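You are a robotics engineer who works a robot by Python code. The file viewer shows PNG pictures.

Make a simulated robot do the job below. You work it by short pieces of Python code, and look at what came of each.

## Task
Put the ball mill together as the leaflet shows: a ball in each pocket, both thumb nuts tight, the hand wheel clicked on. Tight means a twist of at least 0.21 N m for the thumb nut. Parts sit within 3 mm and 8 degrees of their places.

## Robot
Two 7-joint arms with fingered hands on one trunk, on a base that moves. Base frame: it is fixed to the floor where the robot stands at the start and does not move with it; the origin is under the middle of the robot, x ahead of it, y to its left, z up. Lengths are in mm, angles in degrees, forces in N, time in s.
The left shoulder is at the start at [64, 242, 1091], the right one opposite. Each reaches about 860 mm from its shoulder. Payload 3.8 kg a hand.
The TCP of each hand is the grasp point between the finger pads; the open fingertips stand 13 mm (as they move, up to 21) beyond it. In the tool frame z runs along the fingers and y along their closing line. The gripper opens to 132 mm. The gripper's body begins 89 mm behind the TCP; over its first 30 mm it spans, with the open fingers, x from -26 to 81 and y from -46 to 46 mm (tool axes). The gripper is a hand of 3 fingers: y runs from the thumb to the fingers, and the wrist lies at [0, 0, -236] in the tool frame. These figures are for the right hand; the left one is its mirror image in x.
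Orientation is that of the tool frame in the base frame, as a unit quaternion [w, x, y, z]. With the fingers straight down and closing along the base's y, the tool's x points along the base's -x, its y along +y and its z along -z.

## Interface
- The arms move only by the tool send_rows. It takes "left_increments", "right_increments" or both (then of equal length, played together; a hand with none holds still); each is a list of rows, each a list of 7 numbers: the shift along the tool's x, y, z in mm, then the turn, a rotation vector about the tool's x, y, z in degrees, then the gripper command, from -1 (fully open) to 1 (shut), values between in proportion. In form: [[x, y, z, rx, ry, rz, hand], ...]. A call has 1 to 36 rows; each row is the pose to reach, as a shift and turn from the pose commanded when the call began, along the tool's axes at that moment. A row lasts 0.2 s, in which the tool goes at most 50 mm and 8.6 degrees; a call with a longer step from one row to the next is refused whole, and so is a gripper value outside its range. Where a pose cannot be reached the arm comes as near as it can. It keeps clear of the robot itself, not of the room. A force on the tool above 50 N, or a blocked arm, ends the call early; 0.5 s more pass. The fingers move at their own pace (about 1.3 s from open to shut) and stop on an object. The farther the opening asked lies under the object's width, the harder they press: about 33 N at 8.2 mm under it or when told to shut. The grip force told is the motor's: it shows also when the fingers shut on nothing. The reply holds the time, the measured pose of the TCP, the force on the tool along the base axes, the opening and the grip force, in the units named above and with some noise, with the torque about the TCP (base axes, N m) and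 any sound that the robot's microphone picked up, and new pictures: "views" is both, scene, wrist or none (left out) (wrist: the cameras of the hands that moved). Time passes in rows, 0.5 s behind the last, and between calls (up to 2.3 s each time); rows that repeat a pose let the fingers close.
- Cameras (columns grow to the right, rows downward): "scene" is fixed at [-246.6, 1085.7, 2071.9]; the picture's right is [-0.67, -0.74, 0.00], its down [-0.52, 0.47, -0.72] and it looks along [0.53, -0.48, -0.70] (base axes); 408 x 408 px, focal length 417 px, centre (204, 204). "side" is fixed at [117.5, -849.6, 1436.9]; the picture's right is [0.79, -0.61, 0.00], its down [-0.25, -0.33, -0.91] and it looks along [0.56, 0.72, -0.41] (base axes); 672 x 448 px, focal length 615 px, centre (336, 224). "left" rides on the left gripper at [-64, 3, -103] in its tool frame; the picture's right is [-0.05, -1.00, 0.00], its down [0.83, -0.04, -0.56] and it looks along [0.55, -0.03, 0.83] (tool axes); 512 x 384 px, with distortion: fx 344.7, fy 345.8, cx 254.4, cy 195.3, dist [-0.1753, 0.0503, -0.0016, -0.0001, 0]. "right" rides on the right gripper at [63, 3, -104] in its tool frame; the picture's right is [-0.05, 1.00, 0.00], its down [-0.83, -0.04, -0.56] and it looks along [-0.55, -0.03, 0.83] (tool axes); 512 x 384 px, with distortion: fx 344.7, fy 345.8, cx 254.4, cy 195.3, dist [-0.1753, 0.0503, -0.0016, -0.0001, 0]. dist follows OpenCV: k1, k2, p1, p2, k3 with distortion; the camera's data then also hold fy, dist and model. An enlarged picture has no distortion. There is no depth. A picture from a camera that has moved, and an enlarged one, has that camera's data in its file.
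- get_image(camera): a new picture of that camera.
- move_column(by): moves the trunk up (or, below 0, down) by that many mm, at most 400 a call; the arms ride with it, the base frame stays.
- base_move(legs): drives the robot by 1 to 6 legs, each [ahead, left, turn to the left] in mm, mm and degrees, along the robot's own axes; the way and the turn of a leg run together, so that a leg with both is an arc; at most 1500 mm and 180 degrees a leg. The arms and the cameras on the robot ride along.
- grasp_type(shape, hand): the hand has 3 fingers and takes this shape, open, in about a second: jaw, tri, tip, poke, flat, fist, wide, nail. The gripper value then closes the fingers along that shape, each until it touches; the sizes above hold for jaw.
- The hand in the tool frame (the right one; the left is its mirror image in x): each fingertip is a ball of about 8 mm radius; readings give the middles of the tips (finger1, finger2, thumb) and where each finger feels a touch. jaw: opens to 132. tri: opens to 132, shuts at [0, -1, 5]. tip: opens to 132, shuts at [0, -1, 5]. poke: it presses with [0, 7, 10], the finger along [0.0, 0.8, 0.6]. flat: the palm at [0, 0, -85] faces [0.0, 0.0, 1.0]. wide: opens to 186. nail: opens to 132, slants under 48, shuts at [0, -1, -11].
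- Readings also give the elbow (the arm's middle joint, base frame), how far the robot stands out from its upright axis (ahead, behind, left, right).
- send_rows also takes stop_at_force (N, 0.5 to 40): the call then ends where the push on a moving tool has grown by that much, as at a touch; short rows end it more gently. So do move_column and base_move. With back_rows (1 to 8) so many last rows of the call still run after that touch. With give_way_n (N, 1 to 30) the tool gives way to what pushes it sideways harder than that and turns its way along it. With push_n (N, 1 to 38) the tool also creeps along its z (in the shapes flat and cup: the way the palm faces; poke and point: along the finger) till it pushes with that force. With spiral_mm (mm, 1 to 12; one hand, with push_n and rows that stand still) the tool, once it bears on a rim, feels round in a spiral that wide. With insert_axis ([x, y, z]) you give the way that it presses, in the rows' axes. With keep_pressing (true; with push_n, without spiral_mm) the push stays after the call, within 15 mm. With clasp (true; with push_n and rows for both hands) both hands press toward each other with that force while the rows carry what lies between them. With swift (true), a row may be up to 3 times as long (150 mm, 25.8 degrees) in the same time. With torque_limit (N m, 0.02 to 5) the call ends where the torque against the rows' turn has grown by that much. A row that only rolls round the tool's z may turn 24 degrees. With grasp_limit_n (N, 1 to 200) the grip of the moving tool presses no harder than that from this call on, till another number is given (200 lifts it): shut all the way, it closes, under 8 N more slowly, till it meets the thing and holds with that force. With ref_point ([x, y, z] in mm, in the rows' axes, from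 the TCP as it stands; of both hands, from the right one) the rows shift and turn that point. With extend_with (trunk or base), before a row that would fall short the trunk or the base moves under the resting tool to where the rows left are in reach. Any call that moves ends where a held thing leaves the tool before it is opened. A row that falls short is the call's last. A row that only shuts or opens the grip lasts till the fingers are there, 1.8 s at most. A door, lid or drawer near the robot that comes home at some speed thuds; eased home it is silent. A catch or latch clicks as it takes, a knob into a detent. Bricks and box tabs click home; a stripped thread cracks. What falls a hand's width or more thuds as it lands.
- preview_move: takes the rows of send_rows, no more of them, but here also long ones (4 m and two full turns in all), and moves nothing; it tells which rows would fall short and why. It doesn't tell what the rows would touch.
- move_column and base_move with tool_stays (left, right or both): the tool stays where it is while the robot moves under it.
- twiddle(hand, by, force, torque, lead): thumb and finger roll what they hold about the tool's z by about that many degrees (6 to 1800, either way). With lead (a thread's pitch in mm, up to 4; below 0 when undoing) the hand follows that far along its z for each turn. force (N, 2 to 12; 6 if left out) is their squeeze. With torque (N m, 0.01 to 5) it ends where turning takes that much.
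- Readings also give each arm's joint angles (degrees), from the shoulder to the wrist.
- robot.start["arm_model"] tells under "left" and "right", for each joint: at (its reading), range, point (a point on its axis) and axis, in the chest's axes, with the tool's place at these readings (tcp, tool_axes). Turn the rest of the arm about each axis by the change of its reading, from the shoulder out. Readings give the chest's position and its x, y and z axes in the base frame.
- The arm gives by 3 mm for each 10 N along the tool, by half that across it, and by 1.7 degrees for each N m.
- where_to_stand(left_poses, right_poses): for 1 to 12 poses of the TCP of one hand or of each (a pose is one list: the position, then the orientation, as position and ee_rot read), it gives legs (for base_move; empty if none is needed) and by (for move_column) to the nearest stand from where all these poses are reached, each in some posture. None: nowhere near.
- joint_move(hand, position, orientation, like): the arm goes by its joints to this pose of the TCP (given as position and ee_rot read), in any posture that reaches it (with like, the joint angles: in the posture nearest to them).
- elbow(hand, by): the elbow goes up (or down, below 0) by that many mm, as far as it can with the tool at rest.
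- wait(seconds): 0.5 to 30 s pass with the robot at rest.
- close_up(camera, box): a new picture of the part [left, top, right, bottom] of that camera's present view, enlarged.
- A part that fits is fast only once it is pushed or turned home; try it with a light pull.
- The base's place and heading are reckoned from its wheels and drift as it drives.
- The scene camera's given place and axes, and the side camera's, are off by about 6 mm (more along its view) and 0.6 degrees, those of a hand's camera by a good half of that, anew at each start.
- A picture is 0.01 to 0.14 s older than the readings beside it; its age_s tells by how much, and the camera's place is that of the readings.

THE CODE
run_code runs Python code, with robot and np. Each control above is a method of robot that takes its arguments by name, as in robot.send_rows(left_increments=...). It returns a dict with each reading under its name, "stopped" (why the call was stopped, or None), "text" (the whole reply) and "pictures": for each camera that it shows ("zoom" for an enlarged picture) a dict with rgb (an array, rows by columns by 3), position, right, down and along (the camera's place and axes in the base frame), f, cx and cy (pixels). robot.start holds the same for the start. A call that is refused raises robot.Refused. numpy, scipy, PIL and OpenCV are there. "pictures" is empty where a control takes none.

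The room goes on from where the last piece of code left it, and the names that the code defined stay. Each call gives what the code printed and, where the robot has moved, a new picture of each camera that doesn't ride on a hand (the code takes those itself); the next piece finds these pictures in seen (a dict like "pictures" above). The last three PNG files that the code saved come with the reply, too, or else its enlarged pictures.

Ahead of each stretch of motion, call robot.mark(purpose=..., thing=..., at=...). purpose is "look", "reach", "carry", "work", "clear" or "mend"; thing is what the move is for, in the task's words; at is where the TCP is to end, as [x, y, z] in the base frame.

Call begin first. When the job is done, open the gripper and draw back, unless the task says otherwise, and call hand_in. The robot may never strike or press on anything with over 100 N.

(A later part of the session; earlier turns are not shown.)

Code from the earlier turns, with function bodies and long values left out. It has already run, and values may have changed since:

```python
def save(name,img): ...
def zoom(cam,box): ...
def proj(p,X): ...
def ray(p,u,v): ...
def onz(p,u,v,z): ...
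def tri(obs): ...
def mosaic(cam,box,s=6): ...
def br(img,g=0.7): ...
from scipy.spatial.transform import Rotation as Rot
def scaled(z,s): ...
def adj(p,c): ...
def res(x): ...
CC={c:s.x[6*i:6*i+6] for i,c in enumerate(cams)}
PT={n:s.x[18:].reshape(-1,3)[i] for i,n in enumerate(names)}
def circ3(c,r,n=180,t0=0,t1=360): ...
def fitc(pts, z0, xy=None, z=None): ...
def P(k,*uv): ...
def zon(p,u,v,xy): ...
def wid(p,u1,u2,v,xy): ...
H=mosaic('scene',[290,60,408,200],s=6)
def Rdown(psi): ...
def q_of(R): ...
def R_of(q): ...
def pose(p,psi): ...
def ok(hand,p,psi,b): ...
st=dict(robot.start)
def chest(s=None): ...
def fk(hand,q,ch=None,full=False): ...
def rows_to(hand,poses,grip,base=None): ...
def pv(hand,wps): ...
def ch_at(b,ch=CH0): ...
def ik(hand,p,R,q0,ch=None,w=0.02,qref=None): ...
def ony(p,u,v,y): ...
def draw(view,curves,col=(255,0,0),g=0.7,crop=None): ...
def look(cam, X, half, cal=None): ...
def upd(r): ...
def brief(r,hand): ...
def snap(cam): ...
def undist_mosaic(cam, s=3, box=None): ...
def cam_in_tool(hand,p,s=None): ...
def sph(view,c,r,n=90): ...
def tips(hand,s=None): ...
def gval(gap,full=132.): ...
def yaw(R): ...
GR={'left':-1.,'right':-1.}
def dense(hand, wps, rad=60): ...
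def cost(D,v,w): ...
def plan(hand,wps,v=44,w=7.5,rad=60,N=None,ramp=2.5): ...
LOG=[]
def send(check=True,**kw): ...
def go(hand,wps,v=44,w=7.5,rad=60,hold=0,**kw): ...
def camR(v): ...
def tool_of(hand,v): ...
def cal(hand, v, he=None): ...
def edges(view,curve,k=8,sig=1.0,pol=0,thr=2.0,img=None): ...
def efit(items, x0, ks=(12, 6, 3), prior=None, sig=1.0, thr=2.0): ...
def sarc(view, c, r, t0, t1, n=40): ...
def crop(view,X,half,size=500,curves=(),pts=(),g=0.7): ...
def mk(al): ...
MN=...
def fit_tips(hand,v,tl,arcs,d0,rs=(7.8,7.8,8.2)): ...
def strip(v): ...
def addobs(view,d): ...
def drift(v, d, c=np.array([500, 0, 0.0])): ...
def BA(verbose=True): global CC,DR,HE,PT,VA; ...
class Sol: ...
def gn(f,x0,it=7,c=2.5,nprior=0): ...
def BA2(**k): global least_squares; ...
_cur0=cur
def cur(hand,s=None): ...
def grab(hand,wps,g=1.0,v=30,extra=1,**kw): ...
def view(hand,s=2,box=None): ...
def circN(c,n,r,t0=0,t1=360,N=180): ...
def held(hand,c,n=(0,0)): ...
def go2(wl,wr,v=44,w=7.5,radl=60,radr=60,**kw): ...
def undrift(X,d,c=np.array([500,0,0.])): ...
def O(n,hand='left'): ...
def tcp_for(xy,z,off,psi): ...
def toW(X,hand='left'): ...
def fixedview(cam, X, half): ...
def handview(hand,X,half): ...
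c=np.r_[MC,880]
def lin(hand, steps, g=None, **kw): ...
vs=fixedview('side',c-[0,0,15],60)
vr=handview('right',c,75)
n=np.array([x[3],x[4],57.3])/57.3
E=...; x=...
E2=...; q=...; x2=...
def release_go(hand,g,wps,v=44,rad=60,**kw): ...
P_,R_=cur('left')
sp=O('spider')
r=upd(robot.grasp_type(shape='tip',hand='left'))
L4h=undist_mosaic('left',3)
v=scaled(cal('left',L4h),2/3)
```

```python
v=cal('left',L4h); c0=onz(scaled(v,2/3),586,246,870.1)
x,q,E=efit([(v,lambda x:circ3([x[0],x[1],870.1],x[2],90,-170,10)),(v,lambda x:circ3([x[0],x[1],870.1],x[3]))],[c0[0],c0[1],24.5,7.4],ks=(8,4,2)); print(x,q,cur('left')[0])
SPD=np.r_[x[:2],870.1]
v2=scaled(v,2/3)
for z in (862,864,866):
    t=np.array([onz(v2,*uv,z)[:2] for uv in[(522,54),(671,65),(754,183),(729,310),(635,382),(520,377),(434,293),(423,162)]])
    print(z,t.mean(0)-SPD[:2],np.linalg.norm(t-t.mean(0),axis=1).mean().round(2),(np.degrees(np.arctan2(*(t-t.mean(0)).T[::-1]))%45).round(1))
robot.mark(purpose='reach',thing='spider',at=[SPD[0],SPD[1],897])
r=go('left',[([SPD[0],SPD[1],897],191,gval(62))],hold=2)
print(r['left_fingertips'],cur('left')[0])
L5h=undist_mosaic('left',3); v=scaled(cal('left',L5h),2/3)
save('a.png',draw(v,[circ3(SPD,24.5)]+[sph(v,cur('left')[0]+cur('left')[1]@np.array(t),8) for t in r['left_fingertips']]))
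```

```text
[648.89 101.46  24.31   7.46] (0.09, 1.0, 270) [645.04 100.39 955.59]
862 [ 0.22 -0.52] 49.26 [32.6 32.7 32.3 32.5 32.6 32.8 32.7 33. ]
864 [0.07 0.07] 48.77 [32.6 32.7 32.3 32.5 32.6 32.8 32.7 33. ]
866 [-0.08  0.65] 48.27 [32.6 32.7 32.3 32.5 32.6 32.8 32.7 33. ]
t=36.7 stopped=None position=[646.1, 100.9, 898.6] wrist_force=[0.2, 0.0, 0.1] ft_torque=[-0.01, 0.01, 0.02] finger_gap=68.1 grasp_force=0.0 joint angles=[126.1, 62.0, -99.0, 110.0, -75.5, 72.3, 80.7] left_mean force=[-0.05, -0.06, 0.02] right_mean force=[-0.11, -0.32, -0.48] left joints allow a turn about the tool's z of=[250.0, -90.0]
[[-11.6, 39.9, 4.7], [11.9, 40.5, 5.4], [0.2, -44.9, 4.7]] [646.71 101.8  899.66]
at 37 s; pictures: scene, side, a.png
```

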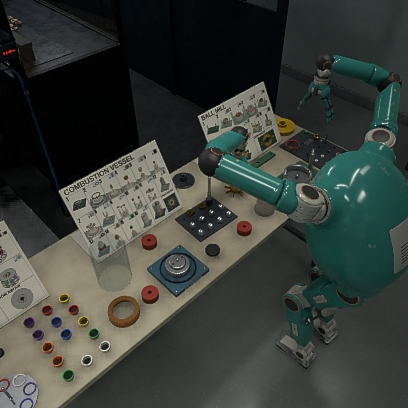

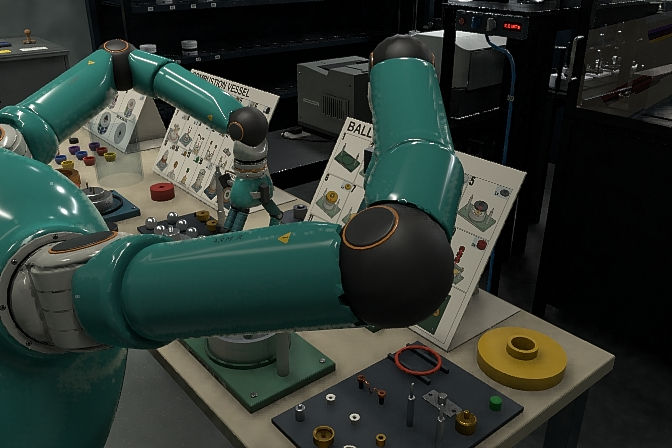

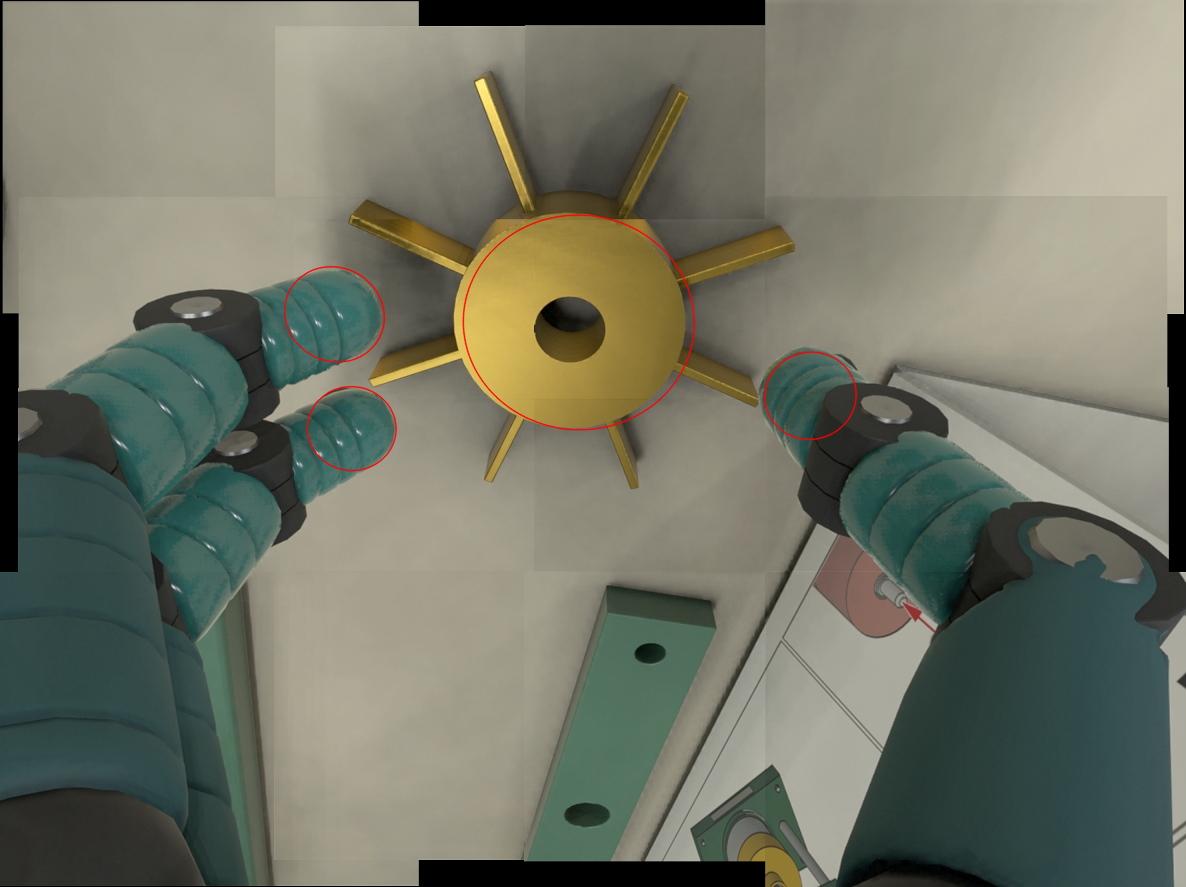

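```python
HIST=[]
def upd(r):
    for k,v in r.items():
        if k not in('pictures','text'): st[k]=v
    HIST.append({k:v for k,v in r.items() if k not in('pictures',)})
    return r
def pose_now(hand,v=None):
    P_,R_=_cur0(hand); Rc=tool_of(hand,v or snap(hand))[1]
    return P_,Rot.from_rotvec(0.5*Rot.from_matrix(Rc@R_.T).as_rotvec()).as_matrix()@R_
def cur(hand,s=None): return _cur0(hand,s) if s is not None else pose_now(hand)
def rebase(hand,v,P_=None,R_=None):
    if P_ is None: P_,R_=pose_now(hand,v)
    d=dict(v); d['position']=P_+R_@MN[hand][0]; d['right'],d['down'],d['along']=(R_@MN[hand][1]).T; return d
def view(hand,s=2,box=None): return cal(hand,rebase(hand,undist_mosaic(hand,s,box)))
def hv(hand,X,half):
    p=cal(hand,rebase(hand,snap(hand))); uv=proj(p,X)[0]; d=(np.array(X)-p['position'])@p['along']; hh=min(half*p['f']/d,190); hw=hh*4/3
    u=np.clip(uv[0],hw,512-hw); w=np.clip(uv[1],hh,384-hh)
    return cal(hand,rebase(hand,zoom(hand,[u-hw,w-hh,u+hw,w+hh])))
def intool(hand,v,u,w,x):
    P_,R_=cur(hand); o=R_.T@(v['position']-P_); d=R_.T@ray(v,u,w); return o+d*(x-o[0])/d[0]
v=scaled(cal('left',rebase('left',L5h)),2/3)
print('tip shape knuckles',intool('left',v,196,307,-21),intool('left',v,20,422,-22),intool('left',v,886,408,-10),intool('left',v,1085,548,-11))
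v4=cal('left',rebase('left',L4h,np.array([641.9,99.95,954.95]),tool_of('left',L4h)[1])); v5=cal('left',rebase('left',L5h))
it=[]
for v in(v4,v5):
    x,q,E=efit([(v,lambda x:circ3([x[0],x[1],869.5],x[2],90,-170,10)),(v,lambda x:circ3([x[0],x[1],869.5],x[3]))],[646,101,24.4,7.4],ks=(14,6,2)); print(x,q)
robot.mark(purpose='reach',thing='spider',at=[646,101,875])
r=upd(robot.grasp_type(shape='jaw',hand='left')); brief(r,'left'); GR['left']=-1.
print(r['right_position'],r['chest position'])
v=hv('left',[646,101,869.5],32)
x,q,E=efit([(v,lambda x:circ3([x[0],x[1],869.5],x[2],90,-170,10)),(v,lambda x:circ3([x[0],x[1],869.5],x[3]))],[646,101,24.4,7.4],ks=(14,6,2)); print(x,q,cur('left')[0])
save('a.png',np.zeros((8,8,3)))
```

```text
tip shape knuckles [-21.    51.31 -16.14] [-22.    53.22 -48.26] [-10.   -48.39 -16.72] [-11.   -59.12 -48.44]
[645.75 101.04  24.3    7.46] (0.09, 1.0, 270)
[646.27 100.69  24.41   7.53] (0.16, 1.0, 269)
t=37.7 stopped=None position=[646.1, 100.9, 898.8] wrist_force=[-1.0, -0.1, 0.1] ft_torque=[-0.03, 0.03, 0.01] finger_gap=130.9 grasp_force=0.1 joint angles=[126.1, 62.0, -99.0, 110.0, -75.4, 72.3, 80.7]
[602.4, -332.1, 1069.2] [211.2, -32.6, 1103.9]
[646.26 100.62  24.42   7.51] (0.11, 1.0, 269) [646.1 100.9 898.8]
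at 38 s; pictures: scene, side, a.png
```

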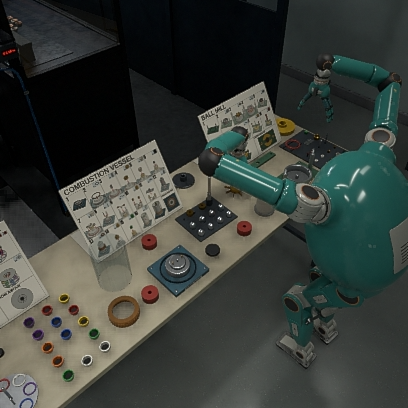

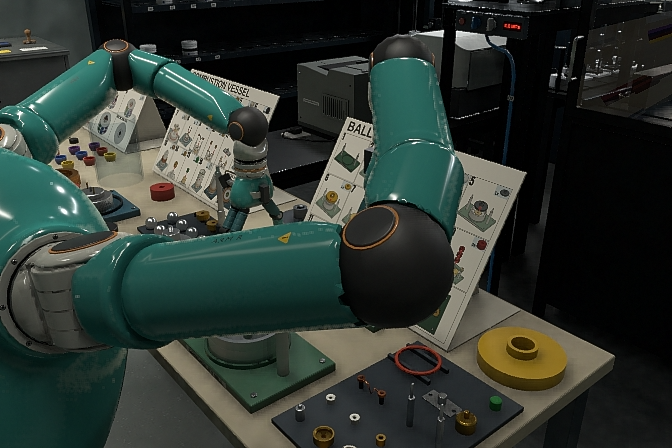

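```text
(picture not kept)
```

```python
P_,R_=cur('left')
r=go('left',[([646.2,100.7,884],178.9,gval(60)),([646.2,100.7,874.0],178.9,gval(58))],v=7,w=4,rad=5,stop_at_force=3)
print(r['left_fingertips'])
v=hv('left',[646,101,869.5],55); P_,R_=cur('left')
x,q,E=efit([(v,lambda x:circ3(x[:3],24.4,90,-150,-30)),(v,lambda x:circ3(x[:3],24.4,90,50,130)),(v,lambda x:circ3(x[:3],7.5))],[646,101,869.5],ks=(10,5,2)); print(x,q,held('left',x),yaw(R_))
save('a.png',draw(scaled(v,2),[sph(v,P_+R_@np.array(t),8) for t in r['left_fingertips']]))
```

```text
t=39.7 stopped=stopped in row 7 (left hand): the force on the tool changed by as much as was asked; the commanded pose now lies on the row's line, as far along as the tool got position=[646.0, 101.0, 875.0] wrist_force=[-0.1, -0.6, 0.8] ft_torque=[-0.01, -0.04, -0.01] finger_gap=44.6 grasp_force=16.0 joint angles=[123.0, 61.2, -98.7, 110.0, -78.2, 71.1, 69.3] left_touch=[[-8.9, 21.4, 8.0], [11.3, 21.2, 7.7], [0.5, -23.4, 7.6]] left joints allow a turn about the tool's z of=[240.0, -100.0] stopped in row 7 (left hand)=the force on the tool changed by as much as was asked; the commanded pose now lies on the row's line, as far along as the tool got
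[[-10.9, 24.7, 3.2], [12.1, 25.7, 3.3], [-0.6, -28.9, 1.2]]
[646.41 100.53 867.2 ] (0.18, 1.0, 356) (array([ 0.46, -0.43,  7.8 ]), array([  0.01,   0.11, -57.3 ])) 178.95835433567686
at 40 s; pictures: scene, side, a.png
```

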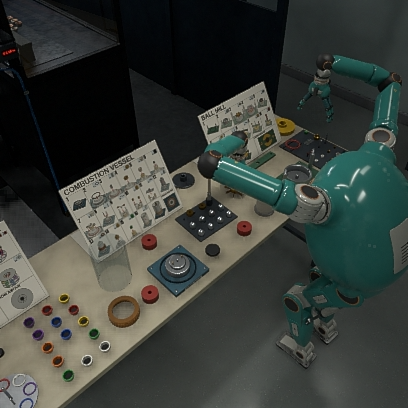

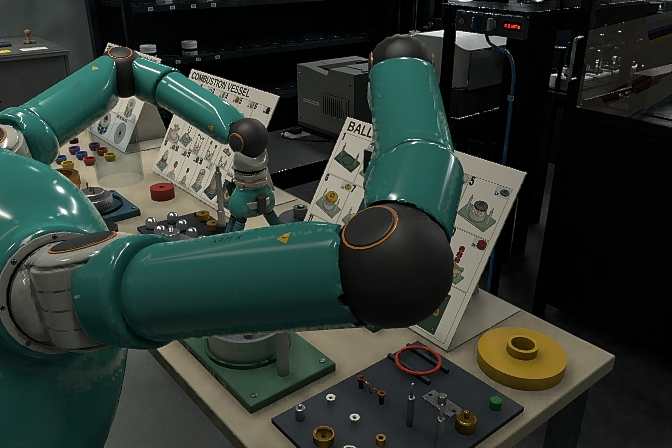

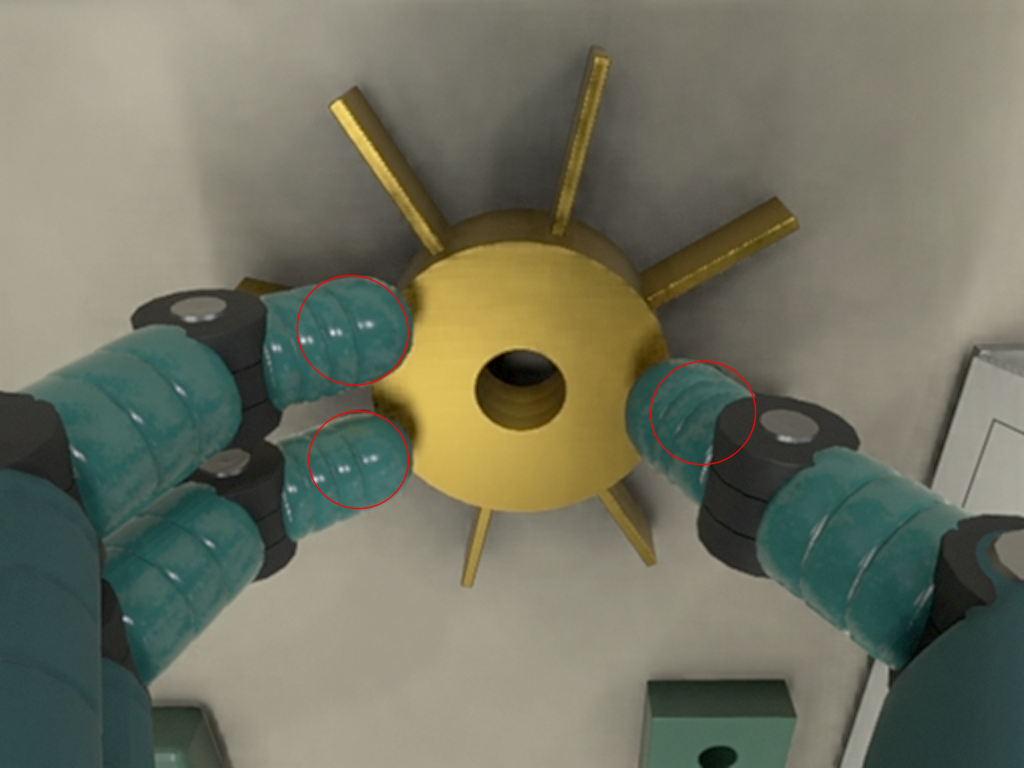

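```python
print(HIST[-1]['text']); print(GR, gval(58))
v=view('left',3); P_,R_=cur('left'); v2=scaled(v,2/3)
save('a.png',draw(v2,[sph(v2,P_+R_@np.array(t),8) for t in st['left_fingertips']]))
```

```text
time: 39.7
left_position: [646.0, 101.0, 875.0]
left_ee_rot: [-0.001, -0.701, 0.714, 0.001]
left_wrist_force: [-0.1, -0.6, 0.8]
left_ft_torque: [-0.01, -0.04, -0.01]
left_finger_gap: 44.6
left_grasp_force: 16.0
left_shape: jaw
left_fingertips: [[-10.9, 24.7, 3.2], [12.1, 25.7, 3.3], [-0.6, -28.9, 1.2]]
left_touch: [[-8.9, 21.4, 8.0], [11.3, 21.2, 7.7], [0.5, -23.4, 7.6]]
left_joint angles: [123.0, 61.2, -98.7, 110.0, -78.2, 71.1, 69.3]
left_elbow: [524.3, 358.2, 1202.8]
right_position: [602.4, -332.1, 1069.1]
right_ee_rot: [0.001, 0.769, -0.64, 0.0]
right_wrist_force: [0.2, 0.9, 0.2]
right_ft_torque: [-0.01, 0.0, -0.04]
right_finger_gap: 131.7
right_grasp_force: 0.1
right_shape: jaw
right_fingertips: [[12.5, 73.3, 5.2], [-12.2, 75.0, 4.6], [0.4, -75.2, 4.4]]
right_joint angles: [114.9, 91.9, -61.2, 111.6, 114.4, -106.4, -138.4]
right_elbow: [408.3, -540.0, 1211.1]
left joints allow a turn about the tool's z of: [240.0, -100.0]
trunk travel left (down, up): [-403.0, 79.0]
robot x, y, heading: [177.3, -31.1, 0.5]
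stands out: [539.0, 280.0, 460.0, 577.0]
chest position: [211.2, -32.6, 1103.8]
chest axes: [[0.9172, 0.0101, -0.3983], [-0.011, 0.9999, 0.0], [0.3983, 0.0044, 0.9173]]
stopped in row 7 (left hand): the force on the tool changed by as much as was asked; the commanded pose now lies on the row's line, as far along as the tool got
{'left': 0.12121212121212122, 'right': -1.0} 0.12121212121212122
at 40 s; pictures: a.png
```

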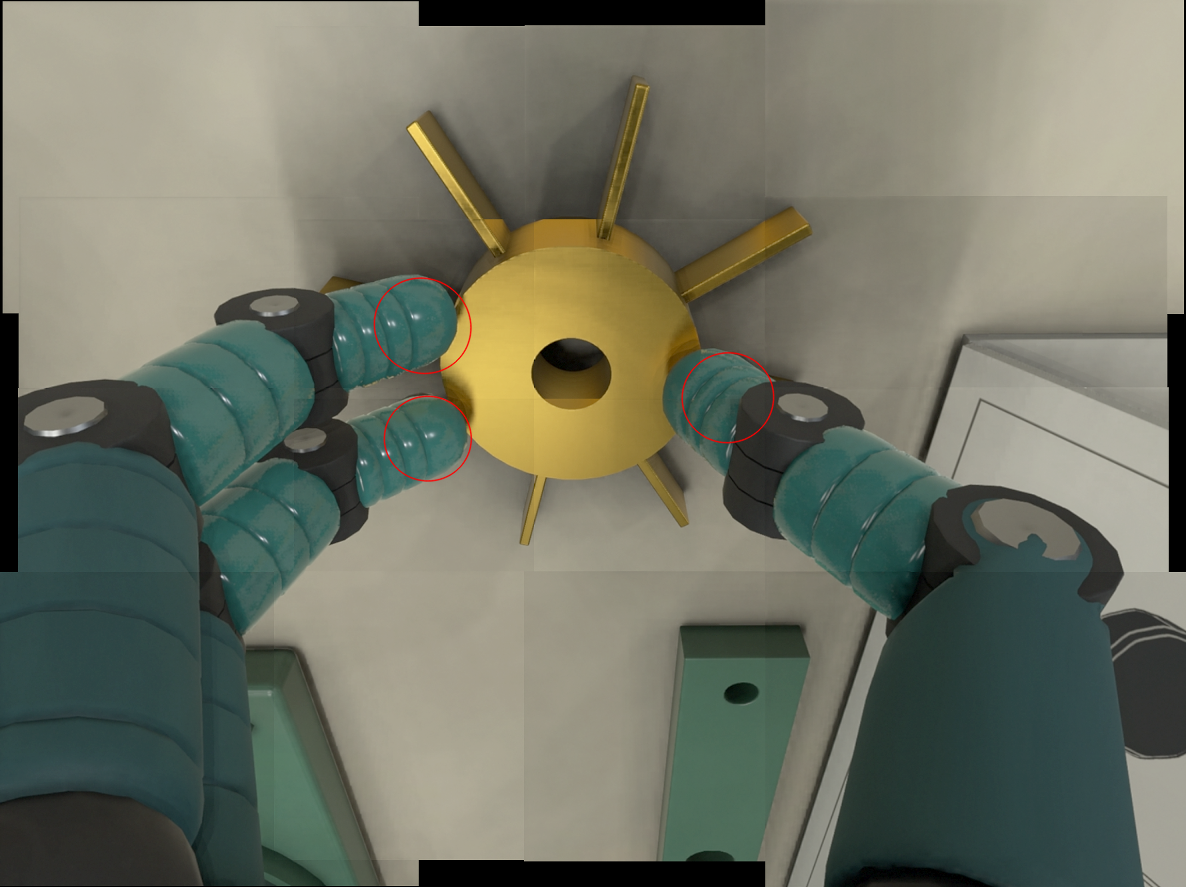

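```python
print(tool_of('left',snap('left'))[0], intool('left',v2,274,306,-21),intool('left',v2,803,408,-10),intool('left',v2,65,415,-22),intool('left',v2,1028,531,-11))
robot.mark(purpose='mend',thing='spider',at=[646.2,100.6,872])
r=lin('left',[(0,0,0,gval(62)),(0.3,-0.3,-1.5,gval(62)),(0.3,-0.3,-3,gval(62)),(0.3,-0.3,-3,gval(62))])
print(r['left_fingertips'],tool_of('left',snap('left'))[0])
v=hv('left',[646,101,869.5],55); P_,R_=cur('left')
x,q,E=efit([(v,lambda x:circ3(x[:3],24.4,90,-150,-30)),(v,lambda x:circ3(x[:3],24.4,90,50,130)),(v,lambda x:circ3(x[:3],7.5))],[646,101,867.5],ks=(10,5,2)); print(x,q,held('left',x),yaw(R_))
save('a.png',draw(scaled(v,2),[sph(v,P_+R_@np.array(t),8) for t in r['left_fingertips']]))
```

```text
[648.77 100.31 877.52] [-21.    41.24 -14.57] [-10.   -35.49 -17.79] [-22.    49.86 -46.65] [-11.   -54.03 -45.82]
t=41.5 stopped=None position=[645.9, 100.7, 874.6] wrist_force=[-1.0, 0.8, 6.4] ft_torque=[0.08, 0.27, -0.08] finger_gap=63.0 grasp_force=0.0 joint angles=[122.8, 60.9, -98.7, 109.6, -77.9, 71.3, 69.0] left_touch=[[-8.2, 40.6, 14.4], None, None] left joints allow a turn about the tool's z of=[240.0, -100.0]
[[-11.6, 40.1, 4.9], [12.6, 40.3, 6.1], [0.2, -41.8, 4.8]] [648.16 101.24 876.  ]
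[646.33 100.52 867.87] (0.16, 0.99, 360) (array([ 0.19, -0.49,  6.73]), array([ -0.16,   0.47, -57.3 ])) 178.84218681734635
at 42 s; pictures: scene, side, a.png
```

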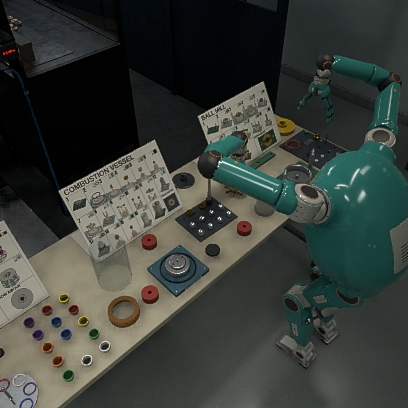

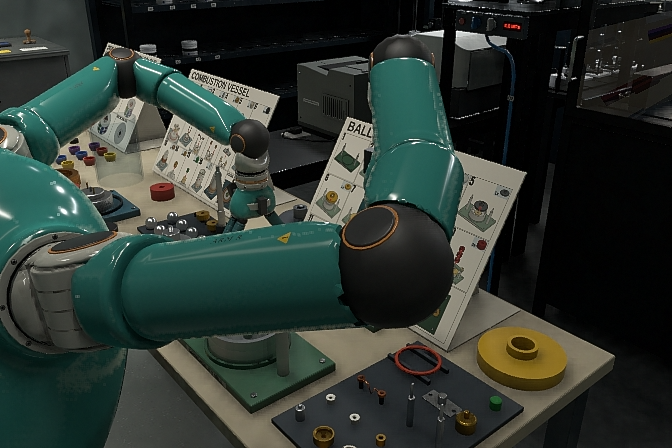

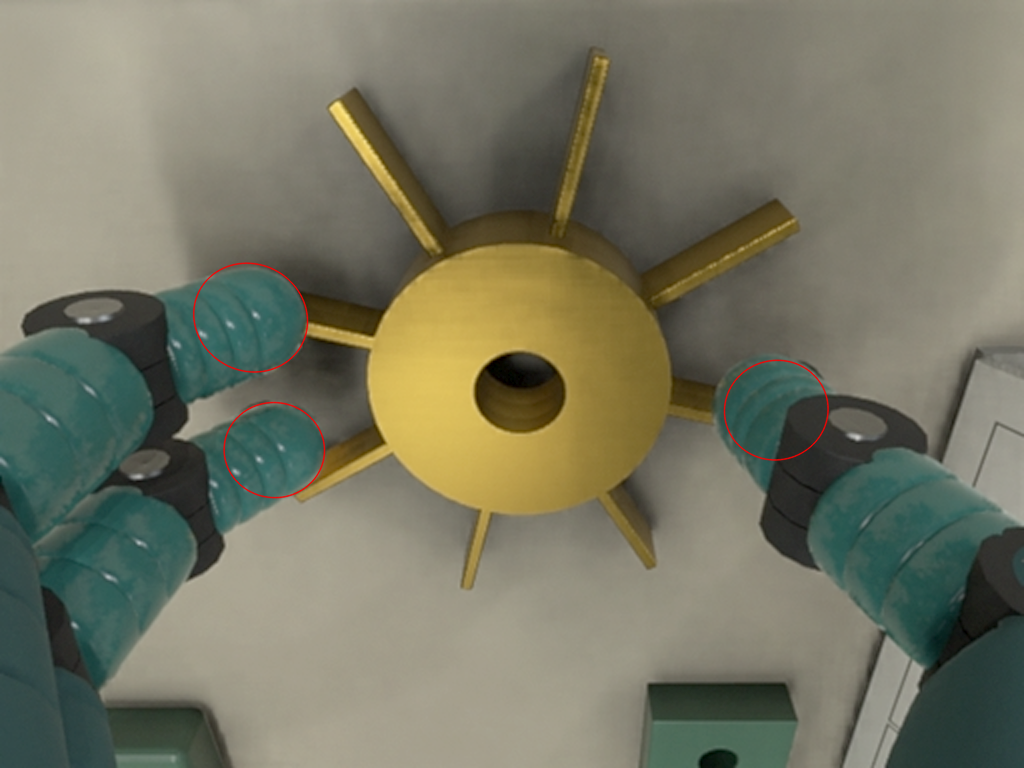

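```python
g=gval(56)
robot.mark(purpose='mend',thing='spider',at=[646.2,106.5,871])
r=lin('left',[(0,0.3,3,GR['left']),(0,3,3.5,g),(0.1,5.8,2.5,g),(0.1,5.8,0.3,g),(0.1,5.8,-1.2,g)])
print(r['left_fingertips'],tool_of('left',snap('left'))[0])
v=hv('left',[646,101,869.5],55); P_,R_=cur('left')
x,q,E=efit([(v,lambda x:circ3(x[:3],24.4,90,-150,-30)),(v,lambda x:circ3(x[:3],24.4,90,50,130)),(v,lambda x:circ3(x[:3],7.5))],[646,101,867.5],ks=(10,5,2)); print(x,q,held('left',x),yaw(R_))
save('a.png',draw(scaled(v,1.5),[sph(v,P_+R_@np.array(t),8) for t in r['left_fingertips']]))
```

```text
t=43.0 stopped=None position=[646.9, 105.2, 870.6] wrist_force=[0.3, 0.9, 1.3] ft_torque=[-0.02, -0.02, 0.03] finger_gap=56.6 grasp_force=0.2 joint angles=[122.3, 61.7, -98.9, 110.2, -78.9, 70.7, 68.9] left joints allow a turn about the tool's z of=[240.0, -100.0]
[[-11.7, 35.7, 5.6], [12.0, 35.9, 5.6], [-0.2, -38.3, 5.1]] [649.34 107.83 870.83]
[646.66  99.78 868.29] (0.14, 1.0, 360) (array([5.43, 0.15, 2.3 ]), array([ -0.08,   0.01, -57.3 ])) 179.05198718475927
at 43 s; pictures: scene, side, a.png
```

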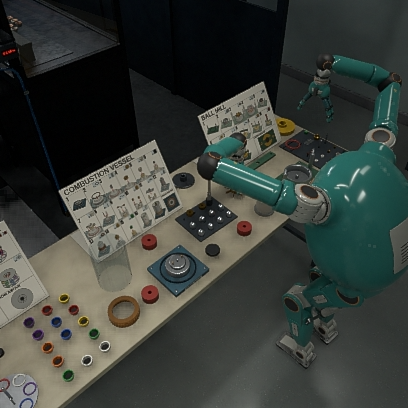

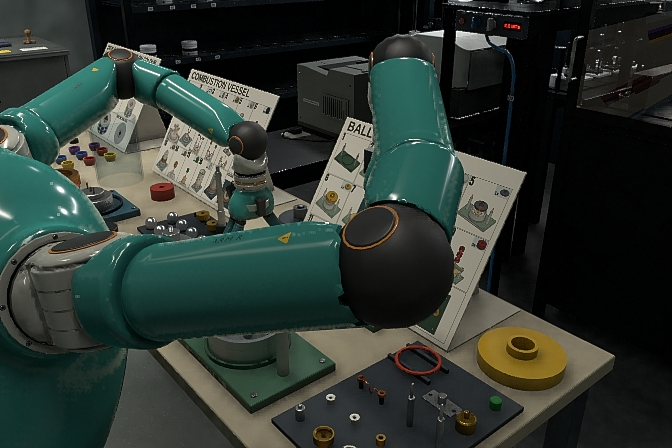

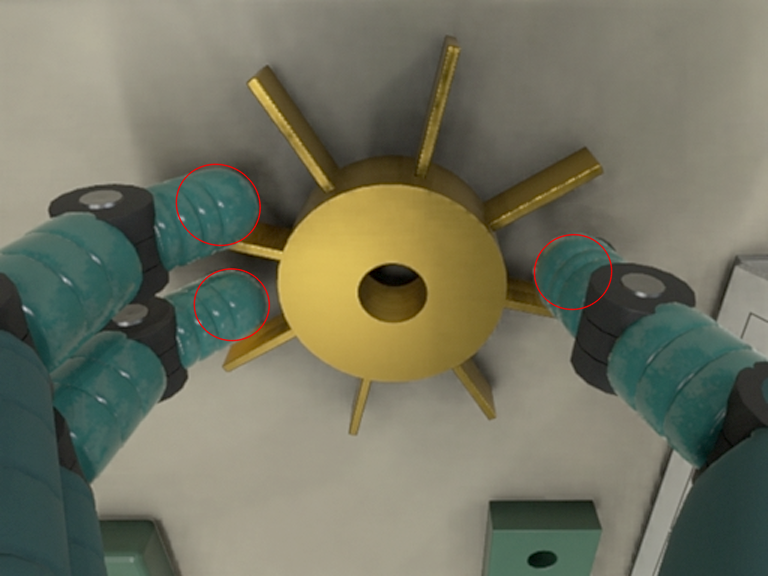

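```python
robot.mark(purpose='reach',thing='spider',at=[646.9,105.2,870.6])
r=lin('left',[(0,0,0,1.0)],grasp_limit_n=20)
print(r['left_fingertips'])
def fit_spider(v,c):
    x,q,E=efit([(v,lambda x:circN(x[:3],x[3:5],24.4,-140,-40,60)),(v,lambda x:circN(x[:3],x[3:5],24.4,50,130,60)),(v,lambda x:circN(x[:3],x[3:5],7.5))],[*c,0,0],ks=(16,8,4,2),prior=[9,9,9,3,3]); return x,q
v=hv('left',[646,101,869.5],55); P_,R_=cur('left')
x,q=fit_spider(v,[646.6,99.8,868.3]); print(x,q,held('left',x[:3],x[3:]),yaw(R_))
save('a.png',draw(scaled(v,1.5),[circN(x[:3],x[3:5],24.4)]))
```

```text
t=44.3 stopped=None position=[646.6, 105.2, 870.8] wrist_force=[0.1, 0.3, -0.5] ft_torque=[-0.03, -0.01, -0.01] finger_gap=38.6 grasp_force=13.7 joint angles=[122.3, 61.7, -98.9, 110.2, -78.8, 70.8, 69.0] left_mean force=[-0.08, 0.16, 0.25] left_touch=[[-7.4, 17.9, 5.5], [10.3, 22.5, 4.7], [1.4, -22.7, 3.6]] right_mean force=[-0.1, -0.22, -0.09] left joints allow a turn about the tool's z of=[240.0, -100.0]
[[-11.6, 23.6, 5.1], [11.8, 28.2, 5.0], [-0.3, -28.7, 4.2]]
[646.94  99.72 868.07   0.14   0.11] (0.16, 1.0, 305) (array([ 5.48, -0.43,  2.72]), array([ -0.2 ,  -0.12, -57.3 ])) 179.04191057947506
at 44 s; pictures: scene, side, a.png
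```

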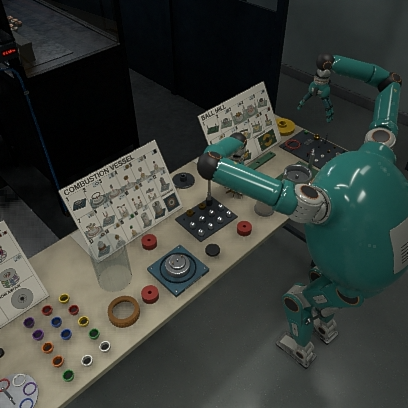

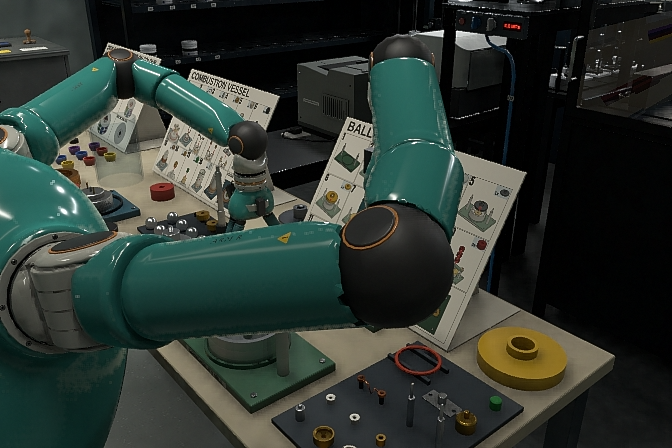

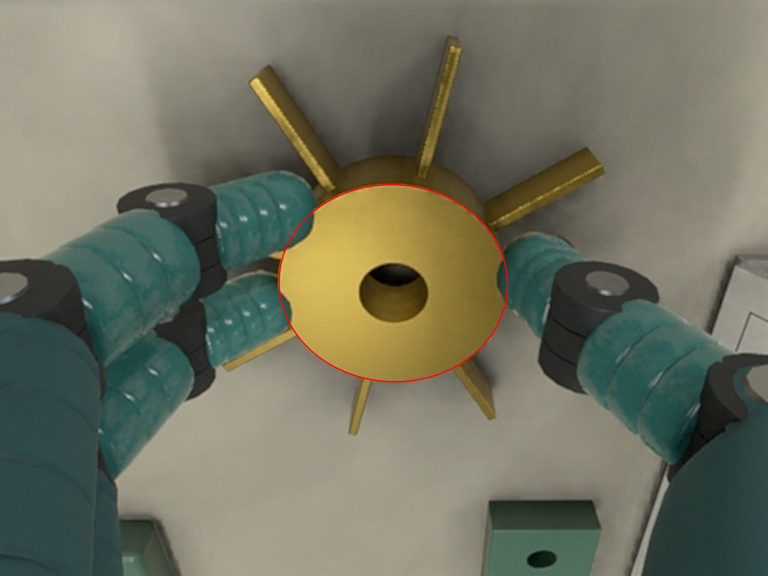

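```python
BC=np.array([499.0,-126.3]); P_,R_=cur('left')
tg=tcp_for(BC,915,[5.5,-0.4,20.7],193.4); print(tg)
robot.mark(purpose='carry',thing='spider',at=tg.tolist())
r=go('left',[([P_[0],P_[1],945],180),([625,-110,955],190),([tg[0],tg[1],950],193.4),(tg,193.4)],v=38,rad=[45,80,20],hold=1)
v=view('left',3); P_,R_=cur('left')
x,q=fit_spider(v,P_+R_@[5.5,-0.4,2.7]); print(x,q,held('left',x[:3],x[3:]),yaw(R_))
xb,q,E=efit([(v,lambda x:circ3(x[:3],59.7,100,-140,-40)),(v,lambda x:circ3(x[:3],59.7,100,40,160))],[*BC,909],ks=(20,10,4,2)); print(xb,q)
v2=scaled(v,2/3); save('a.png',draw(v2,[circN(x[:3],x[3:5],24.4),circ3(xb,59.7)]))
```

```text
[ 497.34 -121.04  935.7 ]
t=47.3 stopped=None position=[498.1, -120.0, 936.9] wrist_force=[0.3, 0.8, -2.9] ft_torque=[0.02, 0.03, -0.03] finger_gap=37.0 grasp_force=20.5 joint angles=[139.8, 28.3, -91.0, 109.8, -67.2, 69.8, 117.5] left_touch=[[-7.1, 16.9, 5.7], [10.8, 21.5, 5.4], [0.9, -21.4, 3.9]] left joints allow a turn about the tool's z of=[290.0, -80.0]
[ 499.32 -125.81  934.57    0.21   -1.84] (0.22, 1.0, 303) (array([5.94, 0.15, 2.33]), array([  1.78,   0.17, -57.3 ])) -166.73742172036006
[ 498.62 -126.71  909.59] (0.26, 0.97, 183)
at 47 s; pictures: scene, side, a.png
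```

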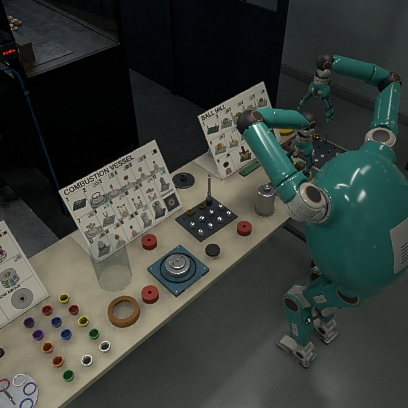

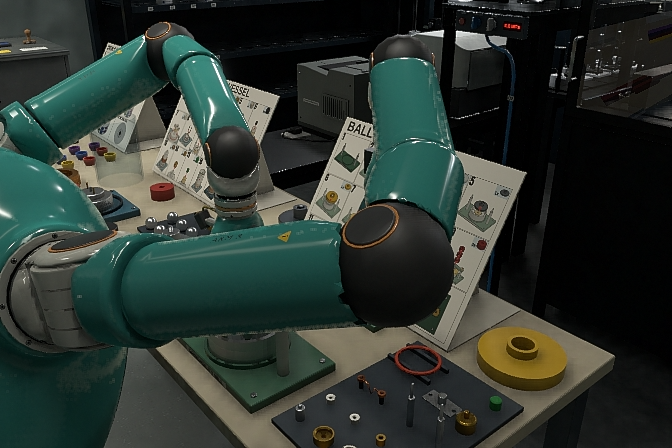

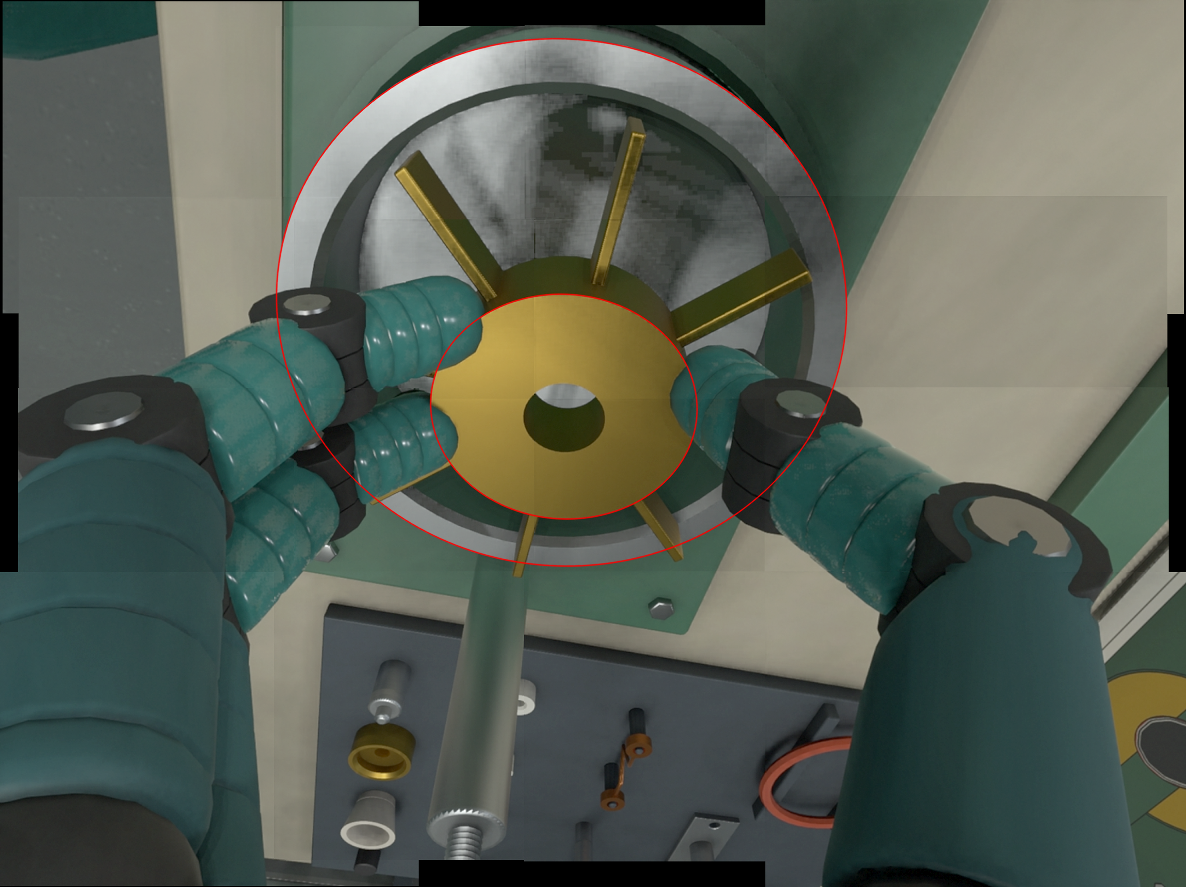

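```python
BC=np.array([498.7,-126.6])
robot.mark(purpose='carry',thing='spider',at=[497.4,-121.3,898])
r=lin('left',[(-0.65,-1.3,-z) for z in(3,7,11,14.5,17.5,21,25,29,32,34.5,36.5,38,39.5)],stop_at_force=4)
v=view('left',3); P_,R_=cur('left')
x,q=fit_spider(v,P_+R_@[5.9,0.1,2.3]); print(x,q,held('left',x[:3],x[3:]),yaw(R_))
xb,q,E=efit([(v,lambda x:circ3(x[:3],59.7,100,-140,-40)),(v,lambda x:circ3(x[:3],59.7,100,40,160))],[*BC,909],ks=(20,10,4,2)); print(xb,q)
v2=scaled(v,2/3); save('a.png',draw(v2,[circN(x[:3],x[3:5],24.4),circ3(xb,59.7)]))
```

```text
t=50.7 stopped=stopped in row 13 (left hand): the force on the tool changed by as much as was asked; the commanded pose now lies on the row's line, as far along as the tool got position=[495.8, -121.2, 899.8] wrist_force=[-0.5, 0.3, -1.6] ft_torque=[-0.03, 0.02, -0.02] finger_gap=36.6 grasp_force=20.7 joint angles=[136.9, 26.0, -94.1, 110.4, -71.8, 66.3, 119.6] left_touch=[[-7.7, 17.2, 5.3], [10.7, 22.2, 4.6], [0.6, -22.0, 4.0]] left joints allow a turn about the tool's z of=[290.0, -80.0] stopped in row 13 (left hand)=the force on the tool changed by as much as was asked; the commanded pose now lies on the row's line, as far along as the tool got
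[ 497.03 -126.93  897.89    0.13   -0.4 ] (0.17, 0.98, 267) (array([5.85, 0.11, 1.92]), array([  0.53,   0.06, -57.3 ])) -166.72593959237946
[ 497.02 -126.38  910.57] (0.38, 0.93, 197)
at 51 s; pictures: scene, side, a.png
```

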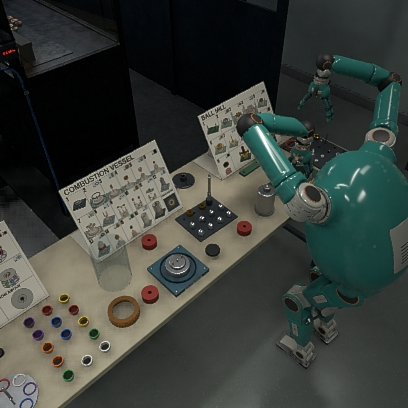

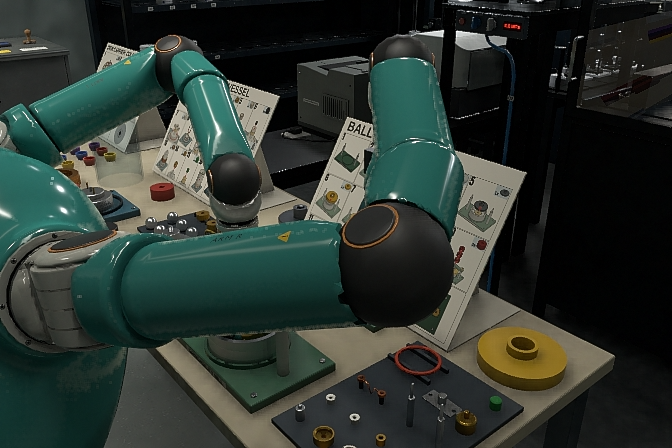

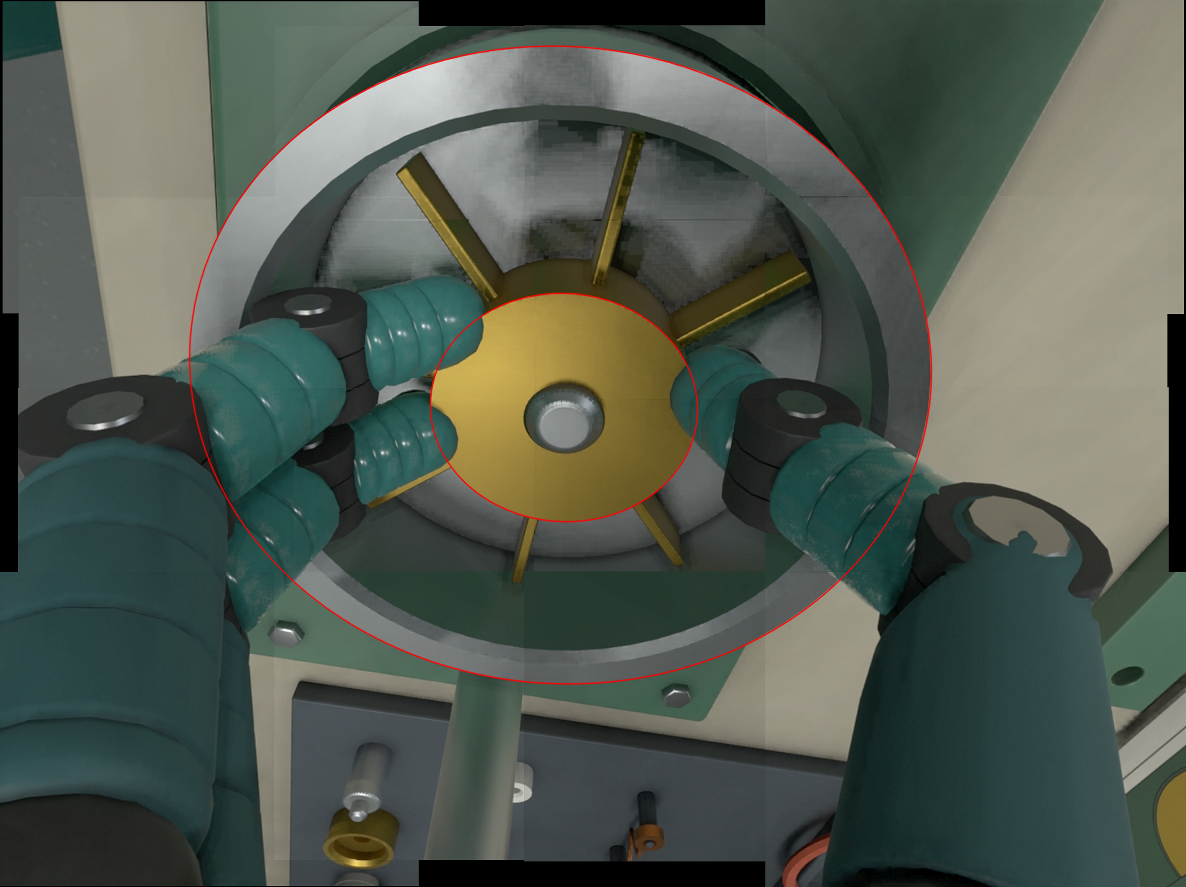

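```python
h=adj(H,CC['c']); T0=np.array([303.5,17.5,1232.4])
for n,uv,ys in[('box out top',(225,274),(10,20)),('box out bot',(214,332),(10,20)),('box in top',(252,280),(10,20)),('box in bot',(232,340),(10,20)),('cam',(443,385),(-15,0)),('cam',(388,422),(15,25)),('cam',(380,398),(15,25)),('flange l',(254,268),(20,)),('flange r',(372,290),(-20,)),('palm l',(218,372),(25,40))]:
    print(n,[(ony(h,*uv,T0[1]+y)-T0).round(0) for y in ys])
z=look('scene',toW(cur('right')[0]+[0,0,100]),130,CC['c']); z2=look('side',toW(cur('left')[0]+[0,0,200]),100,CC['s'])
save('a.png',br(scaled(z,1.6)['rgb']))
```

```text
box out top [array([ 44.,  10., 142.]), array([ 39.,  20., 149.])]
box out bot [array([ 43.,  10., 108.]), array([ 37.,  20., 115.])]
box in top [array([ 28.,  10., 146.]), array([ 23.,  20., 153.])]
box in bot [array([ 31.,  10., 108.]), array([ 26.,  20., 115.])]
cam [array([-77., -15., 121.]), array([-83.,   0., 131.])]
cam [array([-68.,  15., 108.]), array([-72.,  25., 115.])]
cam [array([-60.,  15., 119.]), array([-64.,  25., 126.])]
flange l [array([ 23.,  20., 159.])]
flange r [array([-23., -20., 150.])]
palm l [array([27., 25., 97.]), array([ 19.,  40., 108.])]
at 51 s; pictures: a.png
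```

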